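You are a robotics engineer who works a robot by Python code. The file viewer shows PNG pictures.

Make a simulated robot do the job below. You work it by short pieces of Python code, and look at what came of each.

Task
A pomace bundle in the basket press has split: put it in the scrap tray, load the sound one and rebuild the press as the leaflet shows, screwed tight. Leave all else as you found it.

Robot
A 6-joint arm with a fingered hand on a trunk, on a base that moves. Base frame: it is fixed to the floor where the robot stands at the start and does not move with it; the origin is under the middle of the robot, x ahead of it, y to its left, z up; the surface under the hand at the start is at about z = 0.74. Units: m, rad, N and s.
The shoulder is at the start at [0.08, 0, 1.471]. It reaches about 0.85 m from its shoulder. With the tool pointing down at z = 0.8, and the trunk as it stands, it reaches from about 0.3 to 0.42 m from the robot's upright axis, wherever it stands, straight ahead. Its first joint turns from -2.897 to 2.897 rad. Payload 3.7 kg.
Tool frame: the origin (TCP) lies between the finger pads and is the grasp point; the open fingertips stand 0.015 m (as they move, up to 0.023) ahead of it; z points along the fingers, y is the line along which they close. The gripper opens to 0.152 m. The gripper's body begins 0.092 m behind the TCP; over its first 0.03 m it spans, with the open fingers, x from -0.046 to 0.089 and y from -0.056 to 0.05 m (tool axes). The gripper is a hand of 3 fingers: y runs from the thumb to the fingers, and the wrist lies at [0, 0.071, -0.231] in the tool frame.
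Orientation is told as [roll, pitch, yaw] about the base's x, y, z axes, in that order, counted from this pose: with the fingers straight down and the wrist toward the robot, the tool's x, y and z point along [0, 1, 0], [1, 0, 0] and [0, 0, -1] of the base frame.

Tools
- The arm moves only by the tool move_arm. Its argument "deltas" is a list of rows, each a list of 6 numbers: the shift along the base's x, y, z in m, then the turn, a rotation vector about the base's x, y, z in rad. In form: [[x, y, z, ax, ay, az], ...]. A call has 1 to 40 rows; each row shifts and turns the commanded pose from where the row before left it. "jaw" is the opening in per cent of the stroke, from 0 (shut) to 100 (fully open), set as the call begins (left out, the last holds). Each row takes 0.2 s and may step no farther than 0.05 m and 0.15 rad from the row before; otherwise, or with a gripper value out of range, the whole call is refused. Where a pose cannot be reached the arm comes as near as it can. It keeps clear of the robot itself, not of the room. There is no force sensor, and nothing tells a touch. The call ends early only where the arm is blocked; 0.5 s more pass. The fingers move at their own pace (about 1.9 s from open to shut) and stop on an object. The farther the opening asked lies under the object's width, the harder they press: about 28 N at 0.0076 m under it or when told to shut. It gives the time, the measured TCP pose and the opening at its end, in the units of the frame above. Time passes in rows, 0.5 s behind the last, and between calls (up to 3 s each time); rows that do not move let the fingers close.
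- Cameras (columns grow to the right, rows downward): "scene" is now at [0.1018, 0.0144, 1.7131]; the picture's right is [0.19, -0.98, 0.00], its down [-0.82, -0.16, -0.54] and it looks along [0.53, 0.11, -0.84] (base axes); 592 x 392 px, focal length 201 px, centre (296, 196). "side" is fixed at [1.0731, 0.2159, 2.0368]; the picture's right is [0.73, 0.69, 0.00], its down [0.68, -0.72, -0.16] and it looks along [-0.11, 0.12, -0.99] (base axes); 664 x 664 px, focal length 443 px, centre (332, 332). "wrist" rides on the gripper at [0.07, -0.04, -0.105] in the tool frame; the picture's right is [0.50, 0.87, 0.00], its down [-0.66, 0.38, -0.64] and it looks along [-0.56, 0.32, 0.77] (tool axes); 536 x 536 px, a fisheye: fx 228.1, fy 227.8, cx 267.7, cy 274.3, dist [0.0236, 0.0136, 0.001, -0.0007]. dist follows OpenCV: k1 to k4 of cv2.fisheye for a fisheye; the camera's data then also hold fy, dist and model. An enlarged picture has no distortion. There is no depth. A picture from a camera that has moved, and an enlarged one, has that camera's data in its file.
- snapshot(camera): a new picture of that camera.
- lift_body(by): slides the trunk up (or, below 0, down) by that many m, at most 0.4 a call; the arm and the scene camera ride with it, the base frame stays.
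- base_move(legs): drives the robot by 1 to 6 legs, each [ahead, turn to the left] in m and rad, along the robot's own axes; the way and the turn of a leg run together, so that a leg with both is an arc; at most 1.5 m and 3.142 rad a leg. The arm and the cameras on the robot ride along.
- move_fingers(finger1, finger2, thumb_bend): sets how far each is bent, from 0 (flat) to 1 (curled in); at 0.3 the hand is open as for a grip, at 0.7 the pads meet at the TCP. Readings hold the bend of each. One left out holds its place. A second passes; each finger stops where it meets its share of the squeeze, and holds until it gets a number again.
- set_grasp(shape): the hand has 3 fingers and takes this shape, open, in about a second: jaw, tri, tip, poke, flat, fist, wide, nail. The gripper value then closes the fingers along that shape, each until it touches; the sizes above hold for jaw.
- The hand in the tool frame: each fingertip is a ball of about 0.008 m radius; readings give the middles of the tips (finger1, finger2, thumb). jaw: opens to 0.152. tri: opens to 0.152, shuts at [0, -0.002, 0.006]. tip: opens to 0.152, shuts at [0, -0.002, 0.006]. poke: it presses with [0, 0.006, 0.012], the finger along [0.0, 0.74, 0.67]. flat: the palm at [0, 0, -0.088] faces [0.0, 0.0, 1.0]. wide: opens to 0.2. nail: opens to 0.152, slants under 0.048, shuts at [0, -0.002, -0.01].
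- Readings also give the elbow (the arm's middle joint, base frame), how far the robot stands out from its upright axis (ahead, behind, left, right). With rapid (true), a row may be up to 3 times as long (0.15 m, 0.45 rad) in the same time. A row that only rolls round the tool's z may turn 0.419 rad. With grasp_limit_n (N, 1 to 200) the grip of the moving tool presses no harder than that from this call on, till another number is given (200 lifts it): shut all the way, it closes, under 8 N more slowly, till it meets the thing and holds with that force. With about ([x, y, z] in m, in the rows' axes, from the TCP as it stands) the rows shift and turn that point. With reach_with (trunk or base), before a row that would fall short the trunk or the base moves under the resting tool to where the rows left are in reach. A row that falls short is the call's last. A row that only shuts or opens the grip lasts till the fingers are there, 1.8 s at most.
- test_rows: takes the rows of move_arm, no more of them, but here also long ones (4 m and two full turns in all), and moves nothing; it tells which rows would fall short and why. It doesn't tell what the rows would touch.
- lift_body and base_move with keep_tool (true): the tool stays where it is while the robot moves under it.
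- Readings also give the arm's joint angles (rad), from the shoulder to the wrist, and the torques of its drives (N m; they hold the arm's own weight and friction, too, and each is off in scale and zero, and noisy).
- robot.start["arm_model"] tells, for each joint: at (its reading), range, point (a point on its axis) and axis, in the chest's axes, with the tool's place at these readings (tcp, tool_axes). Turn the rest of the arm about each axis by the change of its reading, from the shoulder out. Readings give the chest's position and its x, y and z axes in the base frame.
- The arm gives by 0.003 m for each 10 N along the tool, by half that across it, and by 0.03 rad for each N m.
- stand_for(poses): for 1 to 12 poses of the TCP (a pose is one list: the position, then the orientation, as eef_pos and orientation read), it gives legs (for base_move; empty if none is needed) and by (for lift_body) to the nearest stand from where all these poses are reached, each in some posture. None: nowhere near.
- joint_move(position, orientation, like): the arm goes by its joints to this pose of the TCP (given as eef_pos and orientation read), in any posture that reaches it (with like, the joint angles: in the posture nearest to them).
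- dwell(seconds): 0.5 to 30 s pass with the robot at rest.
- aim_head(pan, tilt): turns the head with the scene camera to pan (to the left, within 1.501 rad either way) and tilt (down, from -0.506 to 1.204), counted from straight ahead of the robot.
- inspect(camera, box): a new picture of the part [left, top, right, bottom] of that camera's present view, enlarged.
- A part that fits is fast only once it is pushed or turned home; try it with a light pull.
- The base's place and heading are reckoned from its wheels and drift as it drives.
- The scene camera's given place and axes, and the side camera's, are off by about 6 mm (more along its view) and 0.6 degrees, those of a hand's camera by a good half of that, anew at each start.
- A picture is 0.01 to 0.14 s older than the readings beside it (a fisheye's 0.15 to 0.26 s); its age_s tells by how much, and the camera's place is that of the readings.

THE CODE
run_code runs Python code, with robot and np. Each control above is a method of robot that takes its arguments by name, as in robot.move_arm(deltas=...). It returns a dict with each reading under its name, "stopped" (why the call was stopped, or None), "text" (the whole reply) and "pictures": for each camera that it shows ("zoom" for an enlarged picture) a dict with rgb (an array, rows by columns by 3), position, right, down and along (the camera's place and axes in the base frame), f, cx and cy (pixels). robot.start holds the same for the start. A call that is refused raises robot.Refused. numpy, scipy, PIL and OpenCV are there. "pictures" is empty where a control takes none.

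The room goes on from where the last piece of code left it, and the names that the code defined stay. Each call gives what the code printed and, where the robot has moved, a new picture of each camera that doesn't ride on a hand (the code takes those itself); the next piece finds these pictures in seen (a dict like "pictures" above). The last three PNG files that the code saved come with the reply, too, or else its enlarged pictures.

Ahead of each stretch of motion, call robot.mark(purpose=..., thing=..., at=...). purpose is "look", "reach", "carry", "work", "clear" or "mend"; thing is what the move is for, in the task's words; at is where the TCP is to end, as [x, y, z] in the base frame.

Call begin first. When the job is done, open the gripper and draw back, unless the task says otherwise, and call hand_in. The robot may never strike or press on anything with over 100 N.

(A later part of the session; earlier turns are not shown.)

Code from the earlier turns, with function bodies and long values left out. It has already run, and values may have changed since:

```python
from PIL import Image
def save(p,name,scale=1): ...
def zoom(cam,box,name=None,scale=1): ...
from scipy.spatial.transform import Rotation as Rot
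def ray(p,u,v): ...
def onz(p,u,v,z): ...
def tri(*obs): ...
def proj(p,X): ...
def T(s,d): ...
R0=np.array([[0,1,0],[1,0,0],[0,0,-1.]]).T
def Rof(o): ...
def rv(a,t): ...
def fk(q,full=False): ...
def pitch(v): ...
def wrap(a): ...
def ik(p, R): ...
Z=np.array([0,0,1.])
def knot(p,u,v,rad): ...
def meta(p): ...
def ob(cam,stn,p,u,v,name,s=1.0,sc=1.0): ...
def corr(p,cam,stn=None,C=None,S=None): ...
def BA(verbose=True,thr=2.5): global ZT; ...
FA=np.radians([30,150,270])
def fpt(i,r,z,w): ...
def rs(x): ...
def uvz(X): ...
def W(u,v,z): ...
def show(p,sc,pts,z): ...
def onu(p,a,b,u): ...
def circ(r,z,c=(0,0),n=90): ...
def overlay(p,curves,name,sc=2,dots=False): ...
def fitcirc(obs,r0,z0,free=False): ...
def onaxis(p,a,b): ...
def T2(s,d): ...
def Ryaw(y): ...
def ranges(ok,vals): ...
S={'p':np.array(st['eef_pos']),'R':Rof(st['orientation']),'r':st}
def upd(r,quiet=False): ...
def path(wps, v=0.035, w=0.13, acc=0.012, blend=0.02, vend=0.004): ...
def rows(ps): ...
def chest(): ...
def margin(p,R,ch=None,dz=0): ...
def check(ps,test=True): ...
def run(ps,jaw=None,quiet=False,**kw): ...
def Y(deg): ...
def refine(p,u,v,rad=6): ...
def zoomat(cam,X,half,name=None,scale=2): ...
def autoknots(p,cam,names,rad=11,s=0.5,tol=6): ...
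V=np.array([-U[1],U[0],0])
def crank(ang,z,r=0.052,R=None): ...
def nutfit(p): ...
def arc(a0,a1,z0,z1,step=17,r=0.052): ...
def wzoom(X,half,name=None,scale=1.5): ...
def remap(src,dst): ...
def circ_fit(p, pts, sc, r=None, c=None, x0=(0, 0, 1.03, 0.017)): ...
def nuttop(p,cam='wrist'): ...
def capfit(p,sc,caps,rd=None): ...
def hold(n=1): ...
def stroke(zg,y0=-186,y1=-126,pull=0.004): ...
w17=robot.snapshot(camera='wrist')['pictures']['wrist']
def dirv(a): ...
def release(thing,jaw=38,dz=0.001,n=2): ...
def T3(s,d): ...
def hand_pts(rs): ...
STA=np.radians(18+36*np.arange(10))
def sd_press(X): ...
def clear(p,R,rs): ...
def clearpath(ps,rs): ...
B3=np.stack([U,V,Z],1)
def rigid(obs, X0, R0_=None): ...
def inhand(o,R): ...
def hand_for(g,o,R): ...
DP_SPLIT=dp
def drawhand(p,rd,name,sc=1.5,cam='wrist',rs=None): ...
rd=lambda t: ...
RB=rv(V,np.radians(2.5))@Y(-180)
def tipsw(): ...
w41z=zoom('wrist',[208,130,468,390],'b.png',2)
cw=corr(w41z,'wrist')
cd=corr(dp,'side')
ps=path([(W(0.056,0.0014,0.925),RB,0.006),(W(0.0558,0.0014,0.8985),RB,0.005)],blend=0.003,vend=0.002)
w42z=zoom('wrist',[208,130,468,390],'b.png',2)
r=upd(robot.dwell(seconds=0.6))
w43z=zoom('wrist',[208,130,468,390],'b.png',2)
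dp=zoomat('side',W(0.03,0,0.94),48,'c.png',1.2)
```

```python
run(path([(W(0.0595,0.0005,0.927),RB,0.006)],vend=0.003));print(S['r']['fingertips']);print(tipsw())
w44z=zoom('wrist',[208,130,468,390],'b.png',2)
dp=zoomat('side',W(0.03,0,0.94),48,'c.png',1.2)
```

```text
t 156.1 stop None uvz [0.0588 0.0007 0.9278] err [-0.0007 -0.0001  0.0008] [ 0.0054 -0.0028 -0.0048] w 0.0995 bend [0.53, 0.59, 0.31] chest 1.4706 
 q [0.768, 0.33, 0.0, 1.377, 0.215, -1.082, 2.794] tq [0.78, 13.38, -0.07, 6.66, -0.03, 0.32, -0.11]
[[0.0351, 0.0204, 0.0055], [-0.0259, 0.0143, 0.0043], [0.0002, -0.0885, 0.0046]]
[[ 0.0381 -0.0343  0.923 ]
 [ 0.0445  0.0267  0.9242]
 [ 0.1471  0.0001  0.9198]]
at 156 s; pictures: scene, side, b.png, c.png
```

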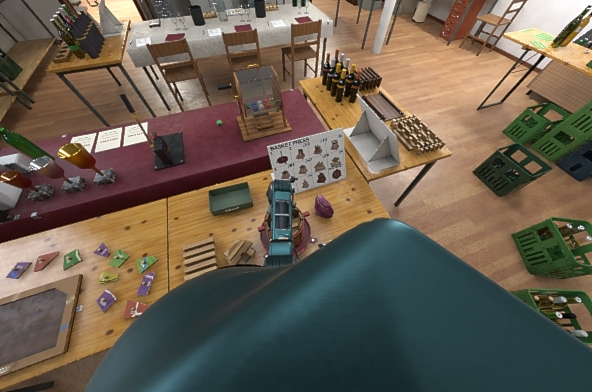

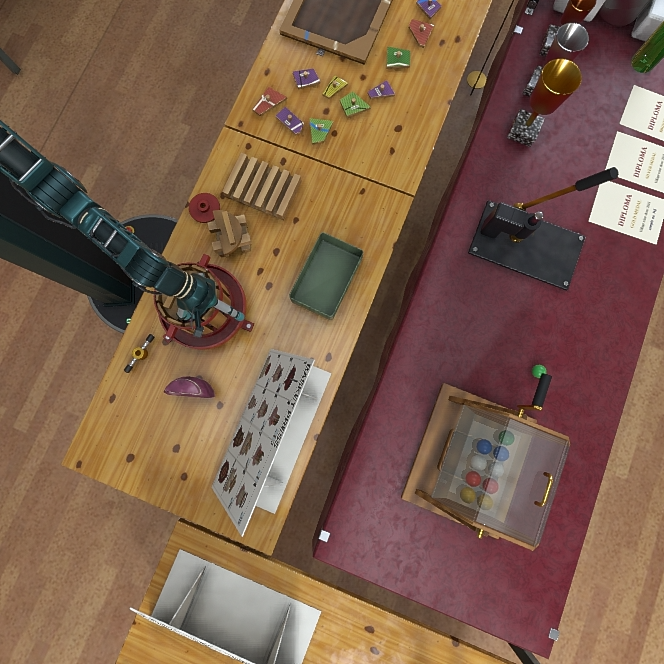

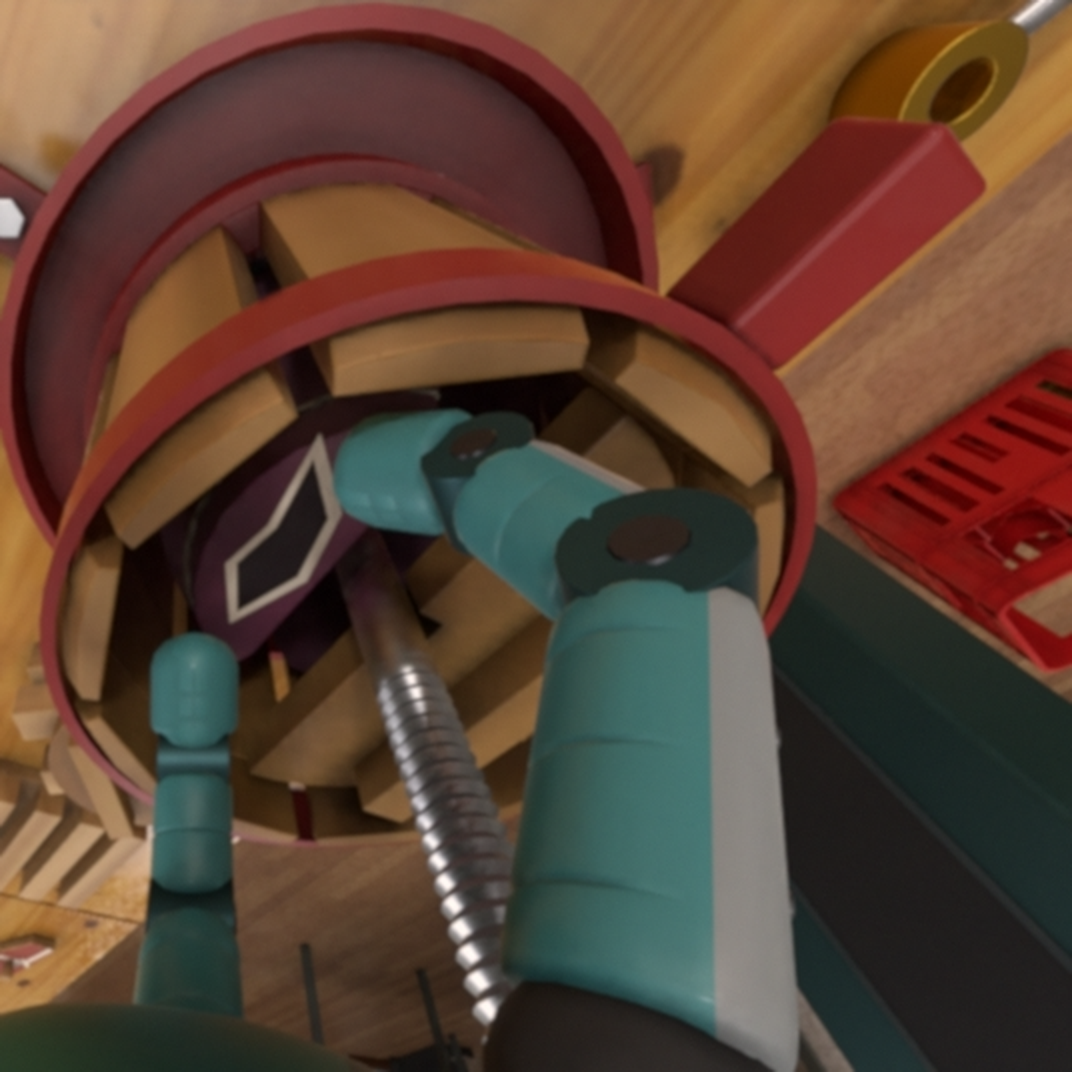

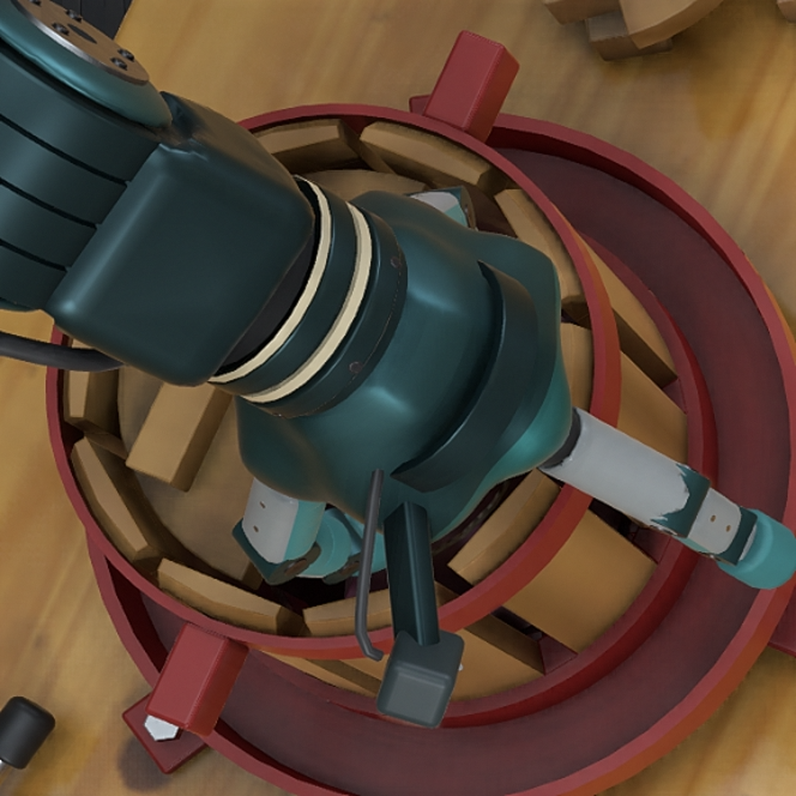

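```python
cw=corr(w44z,'wrist');show(cw,2,[(319,433),(233,623),(227,572)],0.897)
cw=corr(w43z,'wrist');show(cw,2,[(330,485),(227,692),(219,628),(355,575)],0.897)
cw=corr(w42z,'wrist');show(cw,2,[(313,477),(218,684),(207,623),(342,567)],0.897)
# profile of the spare bundle
sB2=zoomat('scene',W(0.07,-0.225,0.81),17,'a.png',2)
wB=zoom('wrist',[280,0,460,100],'b.png',1.5)
Image.fromarray((255*(w17['rgb'][80:240,0:120]/255.)**0.7).astype(np.uint8)).resize((720,960),Image.BICUBIC).save('c.png')
```

```text
(319, 433) [ 0.0414 -0.0301  0.897 ]
(233, 623) [0.0273 0.0313 0.897 ]
(227, 572) [0.0389 0.0157 0.897 ]
(330, 485) [ 0.0467 -0.0315  0.897 ]
(227, 692) [0.0331 0.0286 0.897 ]
(219, 628) [0.0462 0.0106 0.897 ]
(355, 575) [ 0.0285 -0.0167  0.897 ]
(313, 477) [ 0.0458 -0.0296  0.897 ]
(218, 684) [0.0314 0.0305 0.897 ]
(207, 623) [0.0446 0.0135 0.897 ]
(342, 567) [ 0.027 -0.015  0.897]
at 156 s; pictures: a.png, b.png, c.png
```

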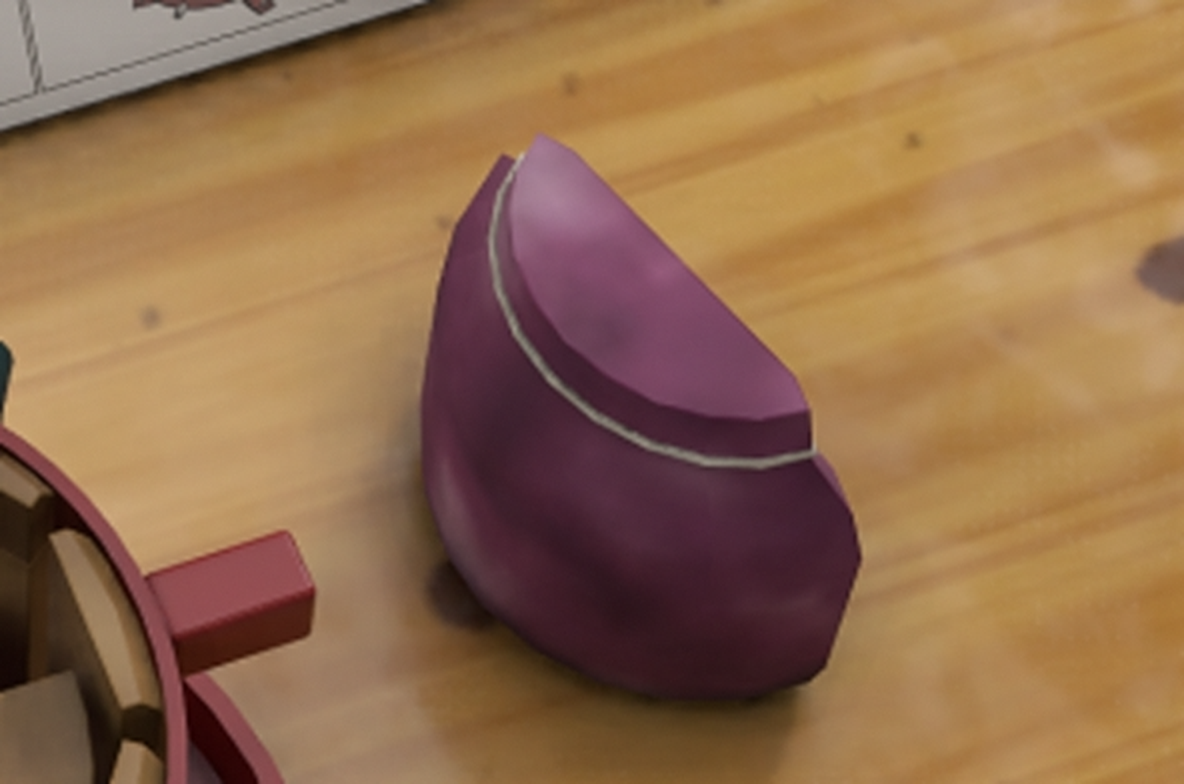

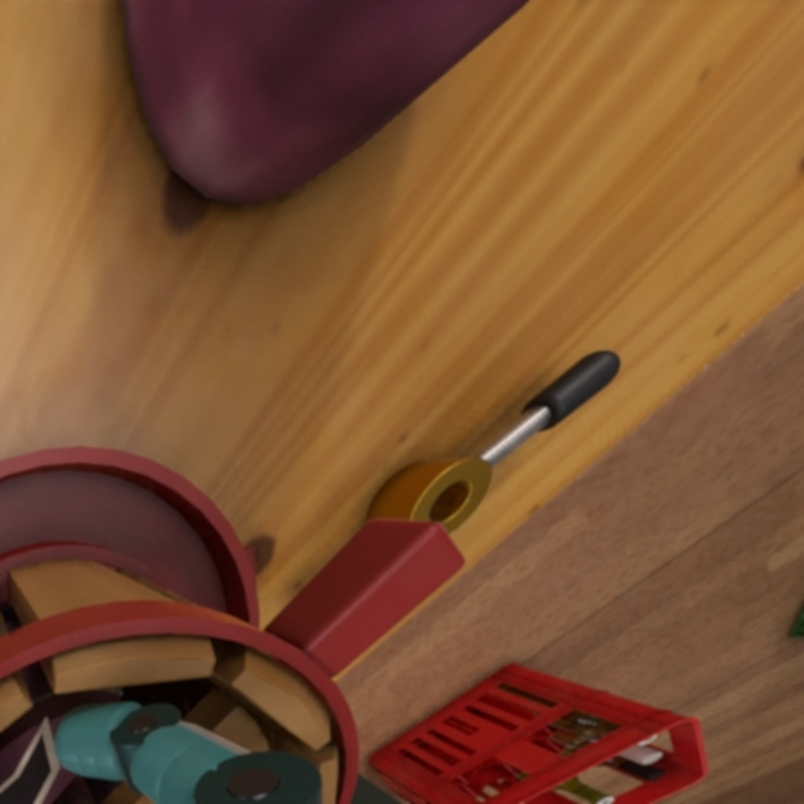

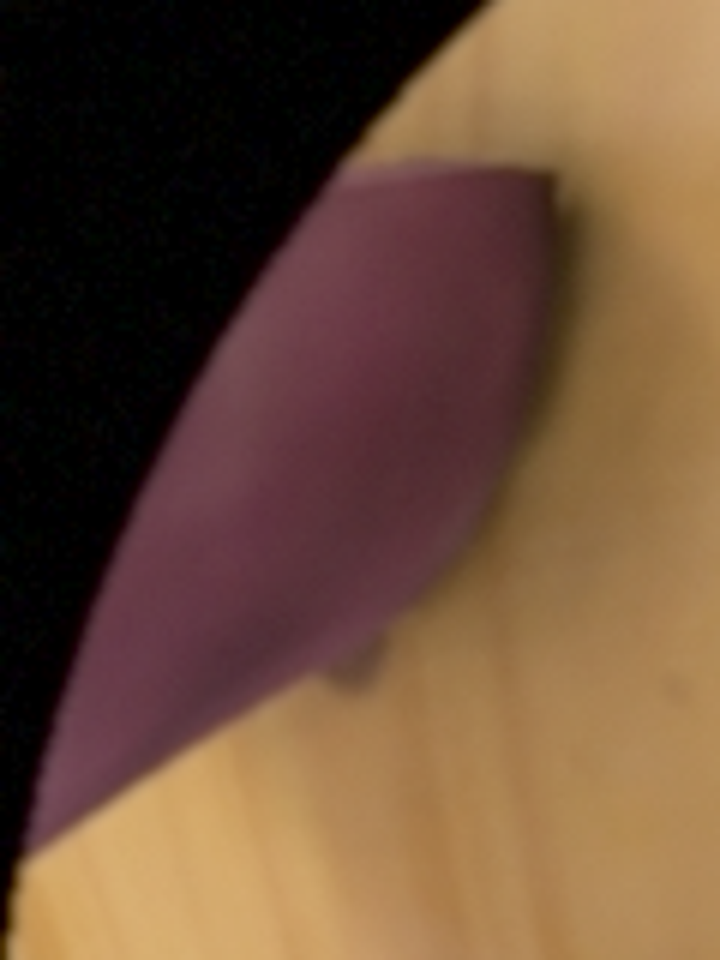

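```python
from scipy.spatial import ConvexHull
from scipy.optimize import minimize
half=[(0.021,0.0393),(0.024,0.0453),(0.0355,0.0395),(0.045,0.030),(0.0515,0.019),(0.055,0.0065)]
OUT=np.array(half+[(a,-b) for a,b in half[::-1]])
def ring(su,sv,z): return np.c_[0.038+(OUT[:,0]-0.038)*su,OUT[:,1]*sv,np.full(len(OUT),z)]
BV=np.vstack([ring(1,1,0),ring(1.1,1.055,-0.0135),ring(1.4,1.25,-0.03),ring(1.53,1.33,-0.044),ring(1.53,1.33,-0.11),ring(1.45,1.28,-0.117)])
EQ=np.unique(ConvexHull(BV).equations.round(6),axis=0)
RT2=[0.008,0.016,0.0265,0.0376,0.046,0.0667,0.084,0.099]
FM2={'f':dict(Ar=[.048,.052,.0566,.062,.066,.0702,.0702,.078],Az=[-.045,-.047,-.050,-.052,-.053,-.055,-.055,-.06],Br=[.030,.036,.0447,.053,.060,.0729,.0815,.094],Bz=[-.013,-.015,-.0175,-.017,-.019,-.020,-.021,-.028]),
     't':dict(Ar=[.048,.052,.058,.065,.068,.0705,.0705,.078],Az=[-.045,-.047,-.050,-.053,-.054,-.055,-.055,-.06],Br=[.022,.028,.038,.048,.055,.070,.0827,.094],Bz=[-.018,-.019,-.021,-.0205,-.022,-.022,-.023,-.028])}
NS=[7,6,5]
def finger(i,r):
    if r is None: ch=[(0.038,-0.1,.012),(0.038,-0.047,.011),(0.038,-0.012,.009),(0.038,0.016,.008)]
    else:
        m=FM2['t' if i==2 else 'f'];g=lambda k:np.interp(r,RT2,m[k])
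        ch=[(0.038,-0.1,.012),(g('Ar'),g('Az'),.011),(g('Br'),g('Bz'),.009),(r,np.interp(r,[.008,.02,.09,.1],[.004,.006,.006,-.002]),.008)]
    X=np.vstack([np.array(a)+np.linspace(0,1,n+1)[1:,None]*(np.array(b)-np.array(a)) for a,b,n in zip(ch[:-1],ch[1:],NS)])
    return np.c_[X[:,0]*np.cos(FA[i]),X[:,0]*np.sin(FA[i]),X[:,1]],X[:,2]
pp=[[0,0,-0.103]]+[[rr*np.cos(a),rr*np.sin(a),zz] for rr,n in ((0.018,8),(0.036,20)) for a in np.arange(n)*2*np.pi/n for zz in (-0.103,-0.122)]+[[0.07*t,-0.04*t,-0.116] for t in np.linspace(0.55,1.05,5)]+[[0,0.02*k/2,-0.14-0.024*k/2] for k in range(1,6)]
PALM=np.array(pp);PR=np.r_[np.full(len(pp)-5,0.0145),np.full(5,0.037)]
def sdq(q):
    r=np.hypot(q[:,0],q[:,1]);z=q[:,2]
    def box(*d): d=np.stack(d,-1);return np.linalg.norm(np.maximum(d,0),axis=-1)+np.minimum(d.max(-1),0)
    sp_=box(r-0.008,z-1.019)
    a=q[:,0:1]*np.cos(STA)+q[:,1:2]*np.sin(STA);b=-q[:,0:1]*np.sin(STA)+q[:,1:2]*np.cos(STA)
    stv=box(np.abs(a-0.0772)-0.0047,np.abs(b)-0.020,(z-0.9285)[:,None]+0*a).min(1)
    hoop=np.minimum(box(np.abs(r-0.0845)-0.0025,np.abs(z-0.915)-0.009),box(np.abs(q[:,0])-0.0075,np.abs(np.abs(q[:,1])-0.102)-0.017,np.abs(z-0.915)-0.009))
    other=((q*[-1,1,1]-[0,0,0.897])@EQ[:,:3].T+EQ[:,3]).max(1)
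    return np.stack([sp_,stv,hoop,other],1)
def sdb(q,bp):
    d=(q-[bp[0],bp[1],0.897])@EQ[:,:3].T+EQ[:,3];w=np.exp((d-d.max(1,keepdims=True))/0.0004);n=w@EQ[:,:3]
    return d.max(1),n/np.linalg.norm(n,axis=1,keepdims=True)
def evalg(x,o,i,straight,bp,full=False):
    p=x[:3];Rq=Rot.from_rotvec([x[3],x[4],0]).as_matrix()@rv(Z,x[5])@R0;k=3-o-i
    ro=None if straight else x[6]
    Fo=finger(o,ro);Fi=finger(i,x[7]);Fk=finger(k,x[8]);Fi2=finger(i,x[7]+0.005);Fo2=Fo if straight else finger(o,ro+0.004)
    w=lambda P:p+P@Rq.T
    cl=[]
    for P,Rd in (Fo,Fi,Fk,Fi2,Fo2,(PALM,PR)): cl.append((sdq(w(P))-Rd[:,None]).min(0))
    cl=np.array(cl);ck=(sdb(w(Fk[0]),bp)[0]-Fk[1]).min()
    cb=min((sdb(w(Fo[0][:-3]),bp)[0]-Fo[1][:-3]).min(),(sdb(w(Fi[0][:-3]),bp)[0]-Fi[1][:-3]).min())
    T_=w(np.array([Fo[0][-1],Fi[0][-1]]));d,n=sdb(T_,bp);l=T_[0]-T_[1];l/=np.linalg.norm(l)
    fo=-l+[0,0,0.1];fi=l+[0,0,0.1]
    ang=np.degrees([np.arccos(-n[0]@fo/np.linalg.norm(fo)),np.arccos(-n[1]@fi/np.linalg.norm(fi))])
    return dict(cl=cl,ck=ck,cb=cb,T=T_,d=d,ang=ang,Rq=Rq,tilt=np.degrees(np.hypot(x[3],x[4])))
def solve(o,i,straight,bp,side,amax,tries=6,seed=0,depth=0.006):
    rng=np.random.default_rng(seed);best=None
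    for t in range(tries):
        # yaw that turns the line from the inner to the outer tip along +u
        ro,ri=(0.038,0.012) if straight else rng.uniform(0.015,0.035,2)
        a=R0@(finger(o,None if straight else ro)[0][-1]-finger(i,ri)[0][-1]);yaw=-np.arctan2(a[1],a[0])-side*rng.uniform(0,0.4)
        x0=np.array([0.03,side*0.015,0.897,-side*rng.uniform(0.2,0.7),rng.uniform(-0.2,0.2),yaw,ro,ri,rng.choice([0.03,0.06,0.095]),0])
        sc=np.array([.01,.01,.01,.2,.2,.2,.01,.01,.02,.003]);cache={}
        def E(y):
            key=y.tobytes()
            if key not in cache: cache[key]=evalg(y*sc,o,i,straight,bp)
            return cache[key]
        cons=[{'type':'eq','fun':lambda y:(E(y)['d']-0.006)*300},
              {'type':'ineq','fun':lambda y:np.r_[(E(y)['cl'].ravel()-y[9]*sc[9])*300,(E(y)['ck']-0.003)*300,(E(y)['cb']+0.002)*300,(0.897-depth-E(y)['T'][:,2])*300,(amax-E(y)['ang'])/5]}]
        bnd=[(None,None)]*3+[(-1/.2,1/.2)]*2+[(None,None),(.8,6),(.8,6),(.5,5),(None,None)]
        s=minimize(lambda y:-y[9],x0/sc,method='SLSQP',constraints=cons,bounds=bnd,options=dict(maxiter=60,eps=1e-3))
        e=E(s.x);viol=max(np.abs(cons[0]['fun'](s.x)).max(),-cons[1]['fun'](s.x).min())
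        if viol<0.15 and(best is None or s.x[9]>best[0][9]/sc[9]): best=(s.x*sc,e)
    return best
def report(b,tag=''):
    if b is None: print(tag,'none');return
    x,e=b;R=B3@e['Rq'];p=W(*x[:3])
    print(tag,'clear mm %.1f'%(x[9]*1000),'ang',e['ang'].round(0),'tcp',x[:3],'tilt',np.degrees(x[3:5]).round(0),'yaw',np.degrees(wrap(x[5])).round(0),'r',x[6:9].round(3),'tips',e['T'].ravel().round(3),'reach',round(margin(p,R)[1],2),round(margin(p+[0,0,.16],R)[1],2))
import time;t0=time.time();RES={}
for straight,o,i in [(True,0,2),(True,1,2),(False,2,0),(False,2,1)]:
    RES[straight,o,i]=solve(o,i,straight,(-0.004,0.0),1,30,tries=4);report(RES[straight,o,i],(straight,o,i))
print(time.time()-t0)
```

```text
(True, 0, 2) clear mm -3.1 ang [30.  9.] tcp [0.0251 0.0017 0.9008] tilt [-27.  -3.] yaw -36.0 r [0.038 0.02  0.028] tips [0.061 0.009 0.881 0.009 0.009 0.889] reach 0.09 -0.51
(True, 1, 2) clear mm 2.1 ang [30. 30.] tcp [0.0344 0.0258 0.8917] tilt [-19.   1.] yaw 12.0 r [0.038 0.026 0.085] tips [ 0.06  -0.006  0.885  0.009  0.019  0.888] reach -9 -0.48
(False, 2, 0) clear mm -4.8 ang [20. 29.] tcp [0.0297 0.0223 0.8881] tilt [-20.  -1.] yaw 141.0 r [0.037 0.023 0.09 ] tips [ 0.059 -0.002  0.891  0.008  0.013  0.885] reach 0.8 0.34
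(False, 2, 1) clear mm -7.4 ang [17. 30.] tcp [0.032  0.0092 0.8972] tilt [-22. -13.] yaw -145.0 r [0.026 0.03  0.043] tips [0.055 0.022 0.891 0.007 0.018 0.881] reach 0.96 0.53
39.14311408996582
at 156 s; pictures: none, as the robot has not moved
```

```python
from scipy.optimize import brentq, differential_evolution
def tipon(v,z,sgn,bp,d0=0.006):
    a=EQ[:,0]*sgn;m=a>1e-3
    t=(d0-EQ[m,3]-EQ[m,1]*(v-bp[1])-EQ[m,2]*(z-0.897))/a[m]
    return np.array([bp[0]+sgn*t.min(),v,z])
def frame(a,b):
    a=a/np.linalg.norm(a);b=b-a*(a@b);b/=np.linalg.norm(b);return np.stack([a,b,np.cross(a,b)],1)
def tipof(i,r): return fpt(i,0.038,0.016,0) if r is None else fpt(i,r,np.interp(r,[.008,.02,.09,.1],[.004,.006,.006,-.002]),0)
def config(y,o,i,straight,bp):
    To=tipon(y[0],y[1],1,bp);Ti=tipon(y[2],y[3],-1,bp);L=np.linalg.norm(To-Ti);ro=None if straight else y[6];a=tipof(o,ro)
    try: ri=brentq(lambda r:np.linalg.norm(a-tipof(i,r))-L,0.004,0.07)
    except ValueError: return None
    b=tipof(i,ri);l=(To-Ti)/L
    Rq=rv(l,y[4])@frame(l,-Z)@frame(a-b,Z).T;p=To-Rq@a
    zt=-Rq[:,2];ax=np.cross(Z,zt);tv=ax/max(np.linalg.norm(ax),1e-9)*np.arccos(zt[2]);Ry=Rot.from_rotvec(tv).as_matrix().T@Rq;yaw=np.arctan2(Ry[1,1],Ry[0,1])
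    return np.array([*p,tv[0],tv[1],yaw,0.038 if straight else ro,ri,y[5],0])
def search(o,i,straight,bp,side,wa,seed=0,it=22):
    def cost(y):
        x=config(y,o,i,straight,bp)
        if x is None: return 100
        e=evalg(x,o,i,straight,bp)
        return -min(e['cl'].min(),e['ck']-0.002,e['cb']+0.004,0.004)*1000+wa*e['ang'].max()
    s=lambda a,b:tuple(sorted((side*a,side*b)))
    r=differential_evolution(cost,[s(-0.025,0.03),(0.88,0.891),s(0.008,0.036),(0.872,0.891),s(-0.9,-0.05),(0.016,0.099)]+([] if straight else [(0.016,0.05)]),seed=seed,popsize=9,maxiter=it,polish=False,tol=1e-4)
    x=config(r.x,o,i,straight,bp);e=evalg(x,o,i,straight,bp);x[9]=e['cl'].min();return x,e,r.x
t0=time.time()
for tag,a in {'str f1/f2 +':(0,1,True,(-0.004,0),1,0.3),'str f2/f1 +':(1,0,True,(-0.004,0),1,0.3),'str f1/f2 + shifted':(0,1,True,(-0.004,0.009),1,0.3),'bent t/f2 -':(2,1,False,(-0.004,0),-1,0.3),'bent t/f1 -':(2,0,False,(-0.004,0),-1,0.3)}.items():
    RES[tag]=search(*a);report(RES[tag][:2],tag);print(RES[tag][1]['cl'].min(1)*1000,RES[tag][1]['ck'],RES[tag][1]['cb'])
print(time.time()-t0)
```

```text
str f1/f2 + clear mm 4.1 ang [28. 28.] tcp [0.0288 0.0312 0.8949] tilt [-21.  -4.] yaw -100.0 r [0.038 0.021 0.066] tips [0.059 0.003 0.891 0.009 0.022 0.89 ] reach 0.5 -0.03
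[ 4.5291  6.1457  7.3254  4.1035  4.5291 15.3298] 0.032695827832025785 0.0008527821537265799
str f2/f1 + clear mm -3.7 ang [26. 26.] tcp [ 0.0235 -0.0073  0.9017] tilt [-26.   7.] yaw 63.0 r [0.038 0.024 0.019] tips [ 0.059 -0.013  0.882  0.009  0.008  0.889] reach -9 -0.08
[-3.3625 -3.6896 -3.4286 -2.3509 -3.3625 -2.6422] 2.4468025188413567e-05 0.0012477738043673754
str f1/f2 + shifted clear mm 3.9 ang [24. 23.] tcp [0.0252 0.0348 0.8945] tilt [-19.  -7.] yaw -91.0 r [0.038 0.019 0.093] tips [0.059 0.011 0.89  0.009 0.024 0.89 ] reach 0.43 -0.1
[ 3.8644  5.0823  4.241   3.8909  3.8644 13.0509] 0.047465220330780766 -0.00017678027710083324
bent t/f2 - clear mm 3.6 ang [41. 40.] tcp [ 0.0533 -0.0266  0.8909] tilt [17. -4.] yaw -106.0 r [0.017 0.049 0.05 ] tips [ 0.058 -0.01   0.891  0.007 -0.036  0.879] reach -9 0.03
[ 4.2325  5.1391 14.449   4.356   3.6238 15.6178] 0.042258946933086836 0.0013924400039954828
bent t/f1 - clear mm -7.3 ang [21. 20.] tcp [ 0.0456 -0.0147  0.8929] tilt [40. -6.] yaw 128.0 r [0.017 0.04  0.049] tips [ 0.057 -0.022  0.881  0.007 -0.014  0.881] reach 0.22 0.4
[-7.3208 -0.66   -3.1032 -3.1667 -7.3414  8.3686] 0.014315817298527274 0.008262302697949097
33.181785106658936
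at 156 s; pictures: none, as the robot has not moved
```

```python
RH2=rv(V,np.radians(-5))@Y(-120);G6=W(-0.0325,0,0.9285)
robot.mark(purpose='reach',thing='half board',at=list(map(float,G6)))
ps=path([(W(0.06,0.0,0.975),RB),(W(0.05,0.0,1.045),Y(-168)),(W(-0.035,0,1.047),rv(V,np.radians(-5))@Y(-130)),(W(-0.036,0,1.0),RH2),(G6+[0,0,0.02],RH2,0.02)],v=0.035,w=0.14,blend=0.01);check(ps,False);clearpath(ps,[0.026]*3);clearpath(ps[:5],[0.04,0.03,0.08])
assert min(margin(*a)[1] for a in ps)>0.02
run(ps,jaw=24);print(S['r']['fingertips']);print(tipsw())
w45z=zoom('wrist',[148,90,388,330],'a.png',1.5)
```

```text
14 rows; margins [0.2  0.18 0.23 0.31 0.41 0.39 0.31 0.23 0.14 0.13 0.15 0.2  0.26 0.28]
clearance spindle,staves,hoop [ 0.0124 -0.0026 -0.0082]
clearance spindle,staves,hoop [0.0128 0.0078 0.0192]
t 159.3 stop None uvz [-0.0333 -0.0007  0.9459] err [-0.0005 -0.001  -0.0026] [ 0.0029  0.0032 -0.0033] w 0.0368 bend [0.61, 0.6, 0.6] chest 1.4706 
 q [1.014, 0.176, 0.0, 1.651, 0.756, -1.724, 1.676] tq [0.63, 10.22, -0.48, 6.27, 0.74, 0.13, -0.15]
[[0.0236, 0.0121, 0.0059], [-0.0238, 0.0133, 0.005], [0.0001, -0.0269, 0.0065]]
[[-0.0186 -0.023   0.9412]
 [-0.0601 -0.0002  0.9386]
 [-0.0192  0.0225  0.9407]]
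at 159 s; pictures: scene, side, a.png
```

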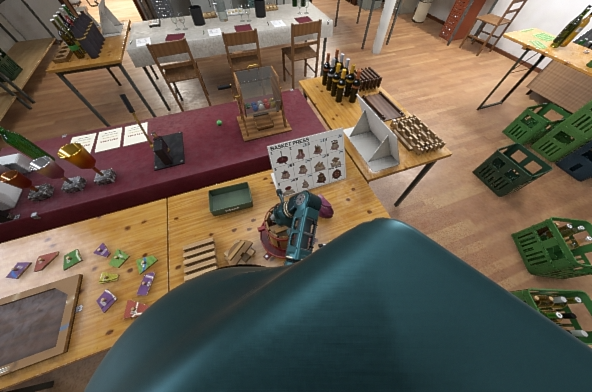

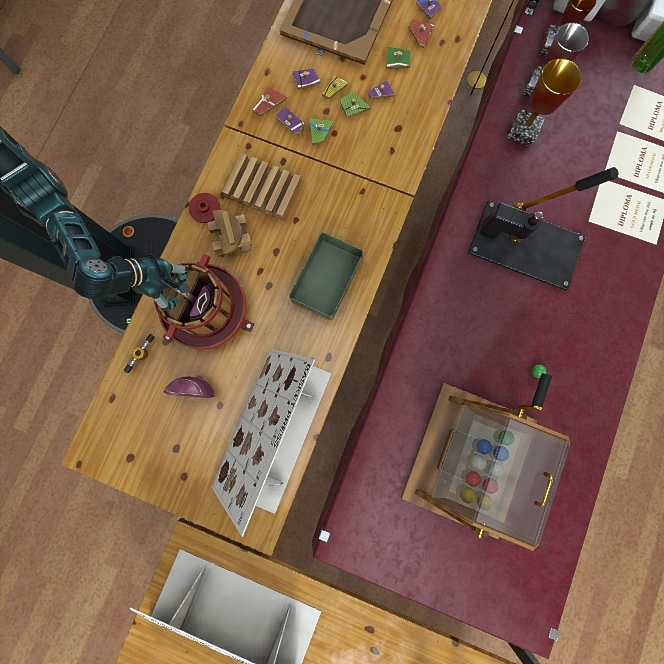

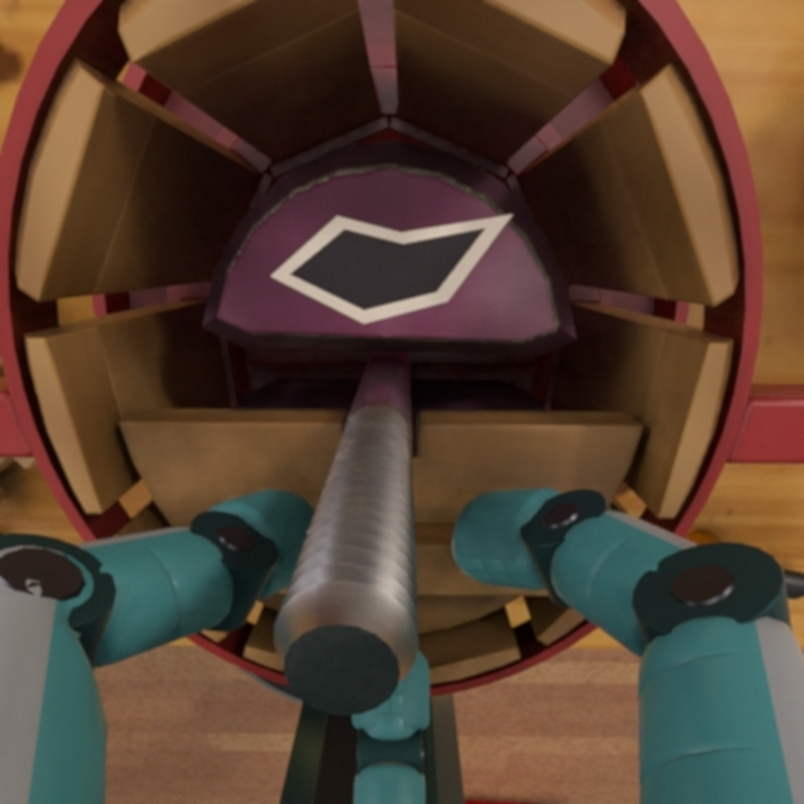

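```python
print(clear(G6,RH2,[0.0265]*3));cw=corr(w45z,'wrist');show(cw,1.5,[(513,213),(271,275),(217,319),(562,328)],0.897)
G6=W(-0.0325,0.0005,0.929)
run(path([(G6,RH2)],v=0.008,vend=0.002));print(tipsw())
robot.mark(purpose='carry',thing='half board',at=list(map(float,W(-0.15,0.14,0.775))))
r=upd(robot.move_fingers(finger2=0.72));print(r['fingertips']);print(tipsw())
r=upd(robot.dwell(seconds=0.5));print(r['fingertips']);H2_AT=dict(p=S['pm'].copy(),R=S['Rm'].copy(),tips=S['r']['fingertips'])
w46z=zoom('wrist',[148,140,388,380],'a.png',1.5)
```

```text
[ 0.0012 -0.0055  0.0032]
(513, 213) [ 0.0454 -0.0313  0.897 ]
(271, 275) [0.033  0.0282 0.897 ]
(217, 319) [0.0234 0.0437 0.897 ]
(562, 328) [ 0.0215 -0.0471  0.897 ]
t 160.2 stop None uvz [-0.0327 -0.0008  0.9287] err [ 0.0003 -0.0012 -0.0003] [ 0.0012  0.0055 -0.0032] w 0.0365 bend [0.61, 0.61, 0.6] chest 1.4707 
 q [1.007, 0.173, 0.0, 1.587, 0.749, -1.672, 1.634] tq [0.53, 9.13, -0.07, 5.38, 0.13, -0.09, -0.18]
[[-0.0179 -0.0231  0.9239]
 [-0.0571 -0.001   0.9199]
 [-0.0186  0.0225  0.9234]]
t 161.1 stop None uvz [-0.0337 -0.0013  0.9294] err [-0.0004 -0.0021  0.0004] [ 0.0012  0.0055 -0.0032] w 0.0313 bend [0.6, 0.65, 0.6] chest 1.4717 
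 q [1.009, 0.171, 0.0, 1.588, 0.749, -1.672, 1.632] tq [0.81, 9.56, -0.21, 6.34, 0.66, 0.24, -0.35]
[[0.0236, 0.0121, 0.0059], [-0.0156, 0.0084, 0.0077], [0.0001, -0.0269, 0.0065]]
[[-0.0189 -0.0236  0.9246]
 [-0.0507 -0.0007  0.9203]
 [-0.0196  0.0219  0.9241]]
t 161.6 stop None uvz [-0.0338 -0.0013  0.9294] err [-0.0005 -0.0021  0.0004] [ 0.0012  0.0055 -0.0032] w 0.0314 bend [0.6, 0.65, 0.6] chest 1.4717 
 q [1.009, 0.171, 0.0, 1.588, 0.749, -1.672, 1.632] tq [0.7, 9.76, -0.03, 5.73, 0.68, 0.36, -0.39]
[[0.0236, 0.0121, 0.0059], [-0.0152, 0.0087, 0.0086], [0.0001, -0.0269, 0.0065]]
at 162 s; pictures: scene, side, a.png
```

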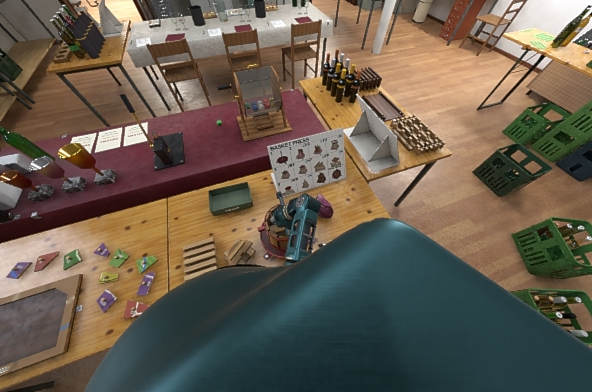

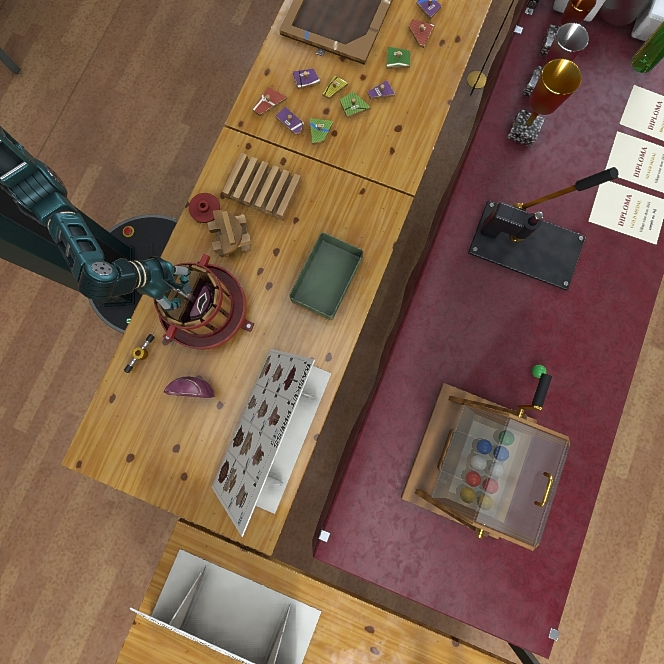

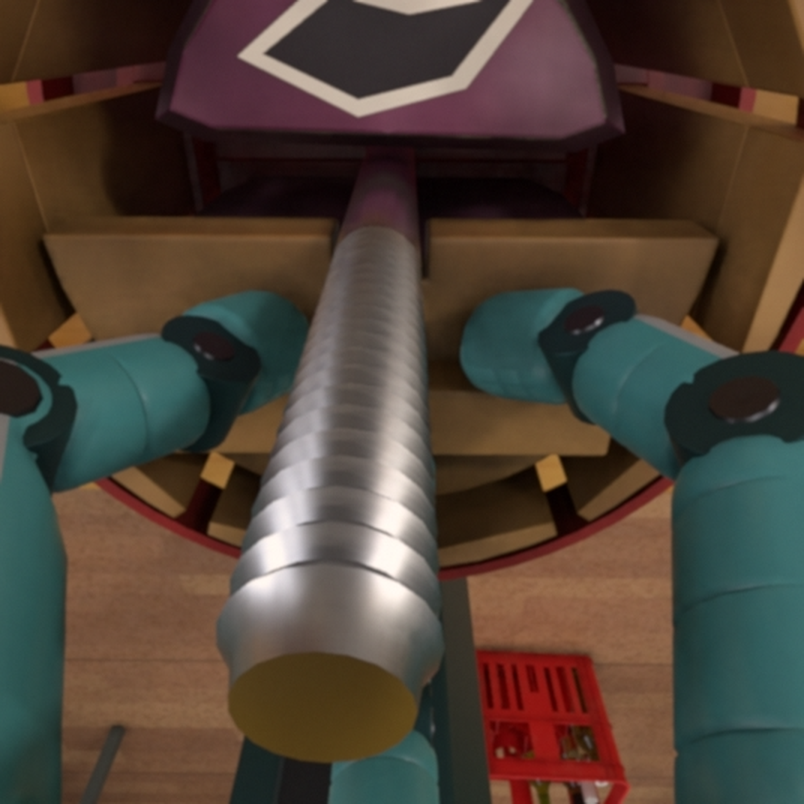

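```python
ps=path([(W(-0.0342,0.0008,0.9305),RH2,0.002),(W(-0.0342,0.0008,0.94),RH2,0.004),(W(-0.034,0.0005,0.975),RH2,0.012),(W(-0.06,0.004,0.985),RH2,0.015)],blend=0.003);check(ps,False)
run(ps);print(S['r']['fingertips'])
w47z=zoom('wrist',[128,100,408,380],'a.png',1.5)
dp=zoomat('side',W(-0.01,0,0.94),48,'c.png',1.5)
```

```text
10 rows; margins [0.33 0.33 0.32 0.31 0.28 0.26 0.23 0.2  0.17 0.15]
t 164.1 stop None uvz [-0.0602  0.0038  0.9849] err [-0.0001 -0.0002 -0.0001] [ 0.0033 -0.0009 -0.0035] w 0.0315 bend [0.6, 0.68, 0.6] chest 1.4696 
 q [1.042, 0.124, 0.0, 1.868, 0.787, -1.859, 1.772] tq [0.74, 9.15, -0.1, 6.82, 0.74, -0.02, -0.14]
[[0.0236, 0.0121, 0.0059], [-0.0067, 0.0044, 0.0093], [0.0001, -0.0269, 0.0065]]
at 164 s; pictures: scene, side, a.png, c.png
```

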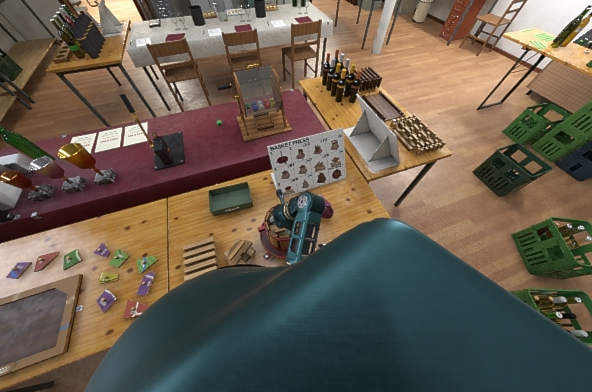

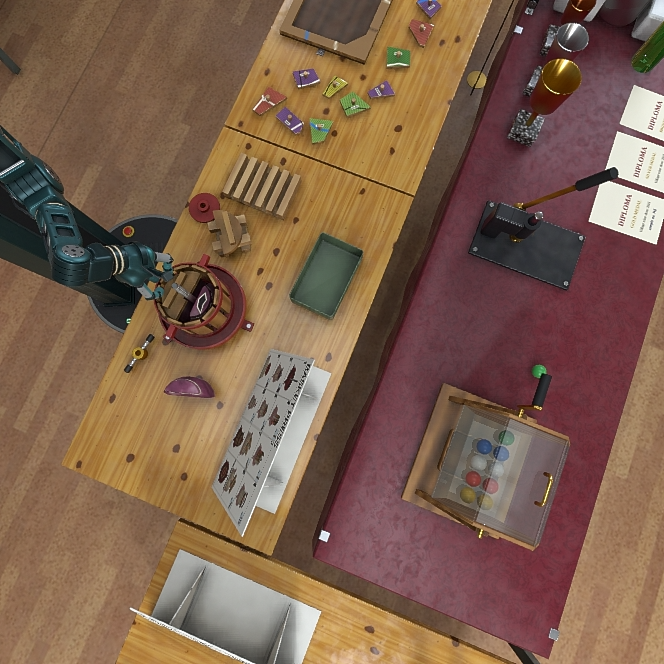

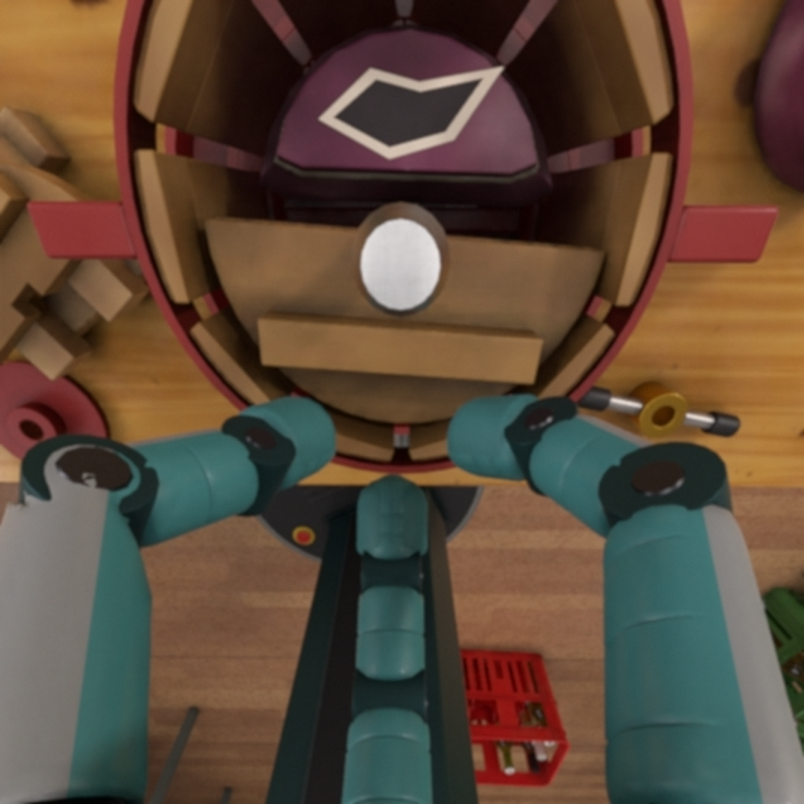

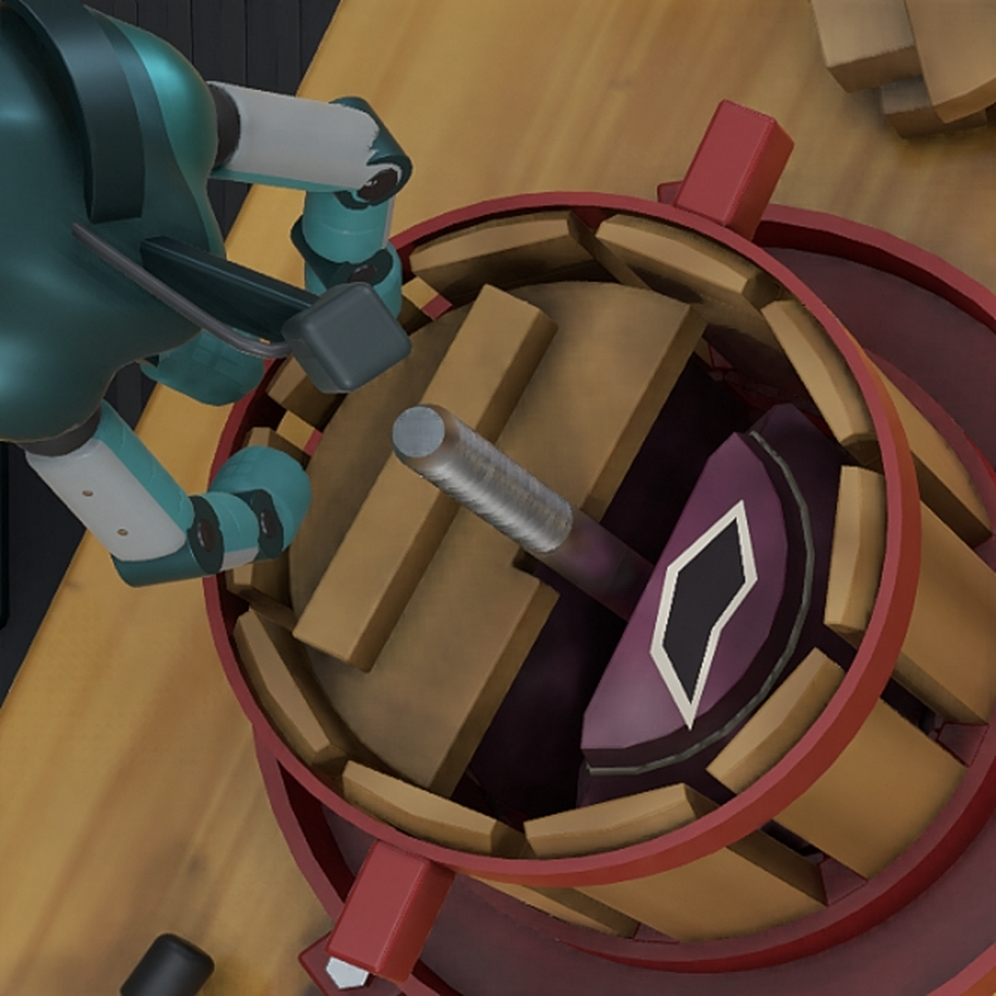

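```python
cd=corr(dp,'side');cw=corr(w47z,'wrist')
o,Rb=rigid([(cd,1.5,(-.0438,.05,.0153),(486,284)),(cd,1.5,(-.0283,.05,.0153),(546,313)),(cd,1.5,(-.0438,-.05,.0153),(292,635)),(cd,1.5,(-.0283,-.05,.0153),(352,662)),(cd,1.5,(-.001,.069,0),(693,306)),(cd,1.5,(-.001,-.069,0),(431,794)),
 (cw,1.5,(-.0283,.05,.0153),(258,320)),(cw,1.5,(-.0438,.05,.0153),(261,366)),(cw,1.5,(-.0283,-.05,.0153),(543,339)),(cw,1.5,(-.0438,-.05,.0153),(534,385)),(cw,1.5,(-.001,.069,0),(205,221)),(cw,1.5,(-.001,-.069,0),(605,251))],W(0,0,0.913))
print('batten mid',uvz(o+Rb@[-0.036,0,0.0153]))
show(cd,1.5,[(742,499),(691,729),(735,434),(583,750)],0.897);show(corr(DP_SPLIT,'side'),1.5,[(741,458),(682,750),(733,374),(545,776)],0.897)
```

```text
origin [ 0.0007 -0.0015  0.9128] euler uvz [ 0.5808  2.0047 -3.8631] res mm 1.9
batten mid [-0.0347  0.0008  0.9294]
(742, 499) [0.031  0.0282 0.897 ]
(691, 729) [ 0.0438 -0.0315  0.897 ]
(735, 434) [0.0222 0.0432 0.897 ]
(583, 750) [ 0.0205 -0.0467  0.897 ]
(741, 458) [0.0334 0.0296 0.897 ]
(682, 750) [ 0.0473 -0.03    0.897 ]
(733, 374) [0.0246 0.045  0.897 ]
(545, 776) [ 0.0238 -0.0451  0.897 ]
at 164 s; pictures: none, as the robot has not moved
```

```python
RH2=rv(V,np.radians(-5))@Y(-123);G6=W(-0.029,0.0015,0.9295)
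robot.mark(purpose='mend',thing='half board',at=list(map(float,G6)))
ps=path([(W(-0.033,0.002,0.972),RH2,0.02),(G6+[0,0,0.02],RH2,0.015),(G6,RH2,0.008)],blend=0.006,vend=0.002);clearpath(ps,[0.0265]*3)
run(ps,jaw=24);print(tipsw())
robot.mark(purpose='carry',thing='half board',at=list(map(float,W(-0.15,0.14,0.775))))
run(hold(4),jaw=0,grasp_limit_n=16);print(S['r']['fingertips']);print(tipsw());H2_AT=dict(p=S['pm'].copy(),R=S['Rm'].copy(),tips=S['r']['fingertips'])
w48z=zoom('wrist',[148,140,388,380],'a.png',1.2)
dp=zoomat('side',W(-0.01,0,0.94),48,'c.png',1.5)
```

```text
clearance spindle,staves,hoop [ 0.0022 -0.0037  0.0064]
t 165.9 stop None uvz [-0.0308  0.001   0.9291] err [-0.0015 -0.0012 -0.0004] [ 0.0049  0.0013 -0.0021] w 0.0363 bend [0.61, 0.6, 0.6] chest 1.4696 
 q [1.002, 0.166, 0.0, 1.595, 0.747, -1.639, 1.677] tq [0.86, 10.46, 0.33, 6.25, 0.8, 0.16, -0.2]
[[-0.0172 -0.022   0.9243]
 [-0.0564  0.0024  0.921 ]
 [-0.0167  0.0226  0.9244]]
t 167.8 stop None uvz [-0.0309  0.0009  0.9291] err [-0.0015 -0.0013 -0.0004] [-0.      0.0023 -0.0021] w 0.0145 bend [0.71, 0.62, 0.68] chest 1.4696 
 q [1.002, 0.166, 0.0, 1.597, 0.747, -1.639, 1.677] tq [0.57, 10.57, -0.32, 6.39, 0.88, 0.14, -0.18]
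[[0.0074, 0.0046, 0.0028], [-0.0194, 0.0116, 0.0061], [0.0002, -0.0078, 0.0036]]
[[-0.027  -0.007   0.9266]
 [-0.0528  0.0018  0.9211]
 [-0.0261  0.0073  0.9259]]
at 168 s; pictures: scene, side, a.png, c.png
```

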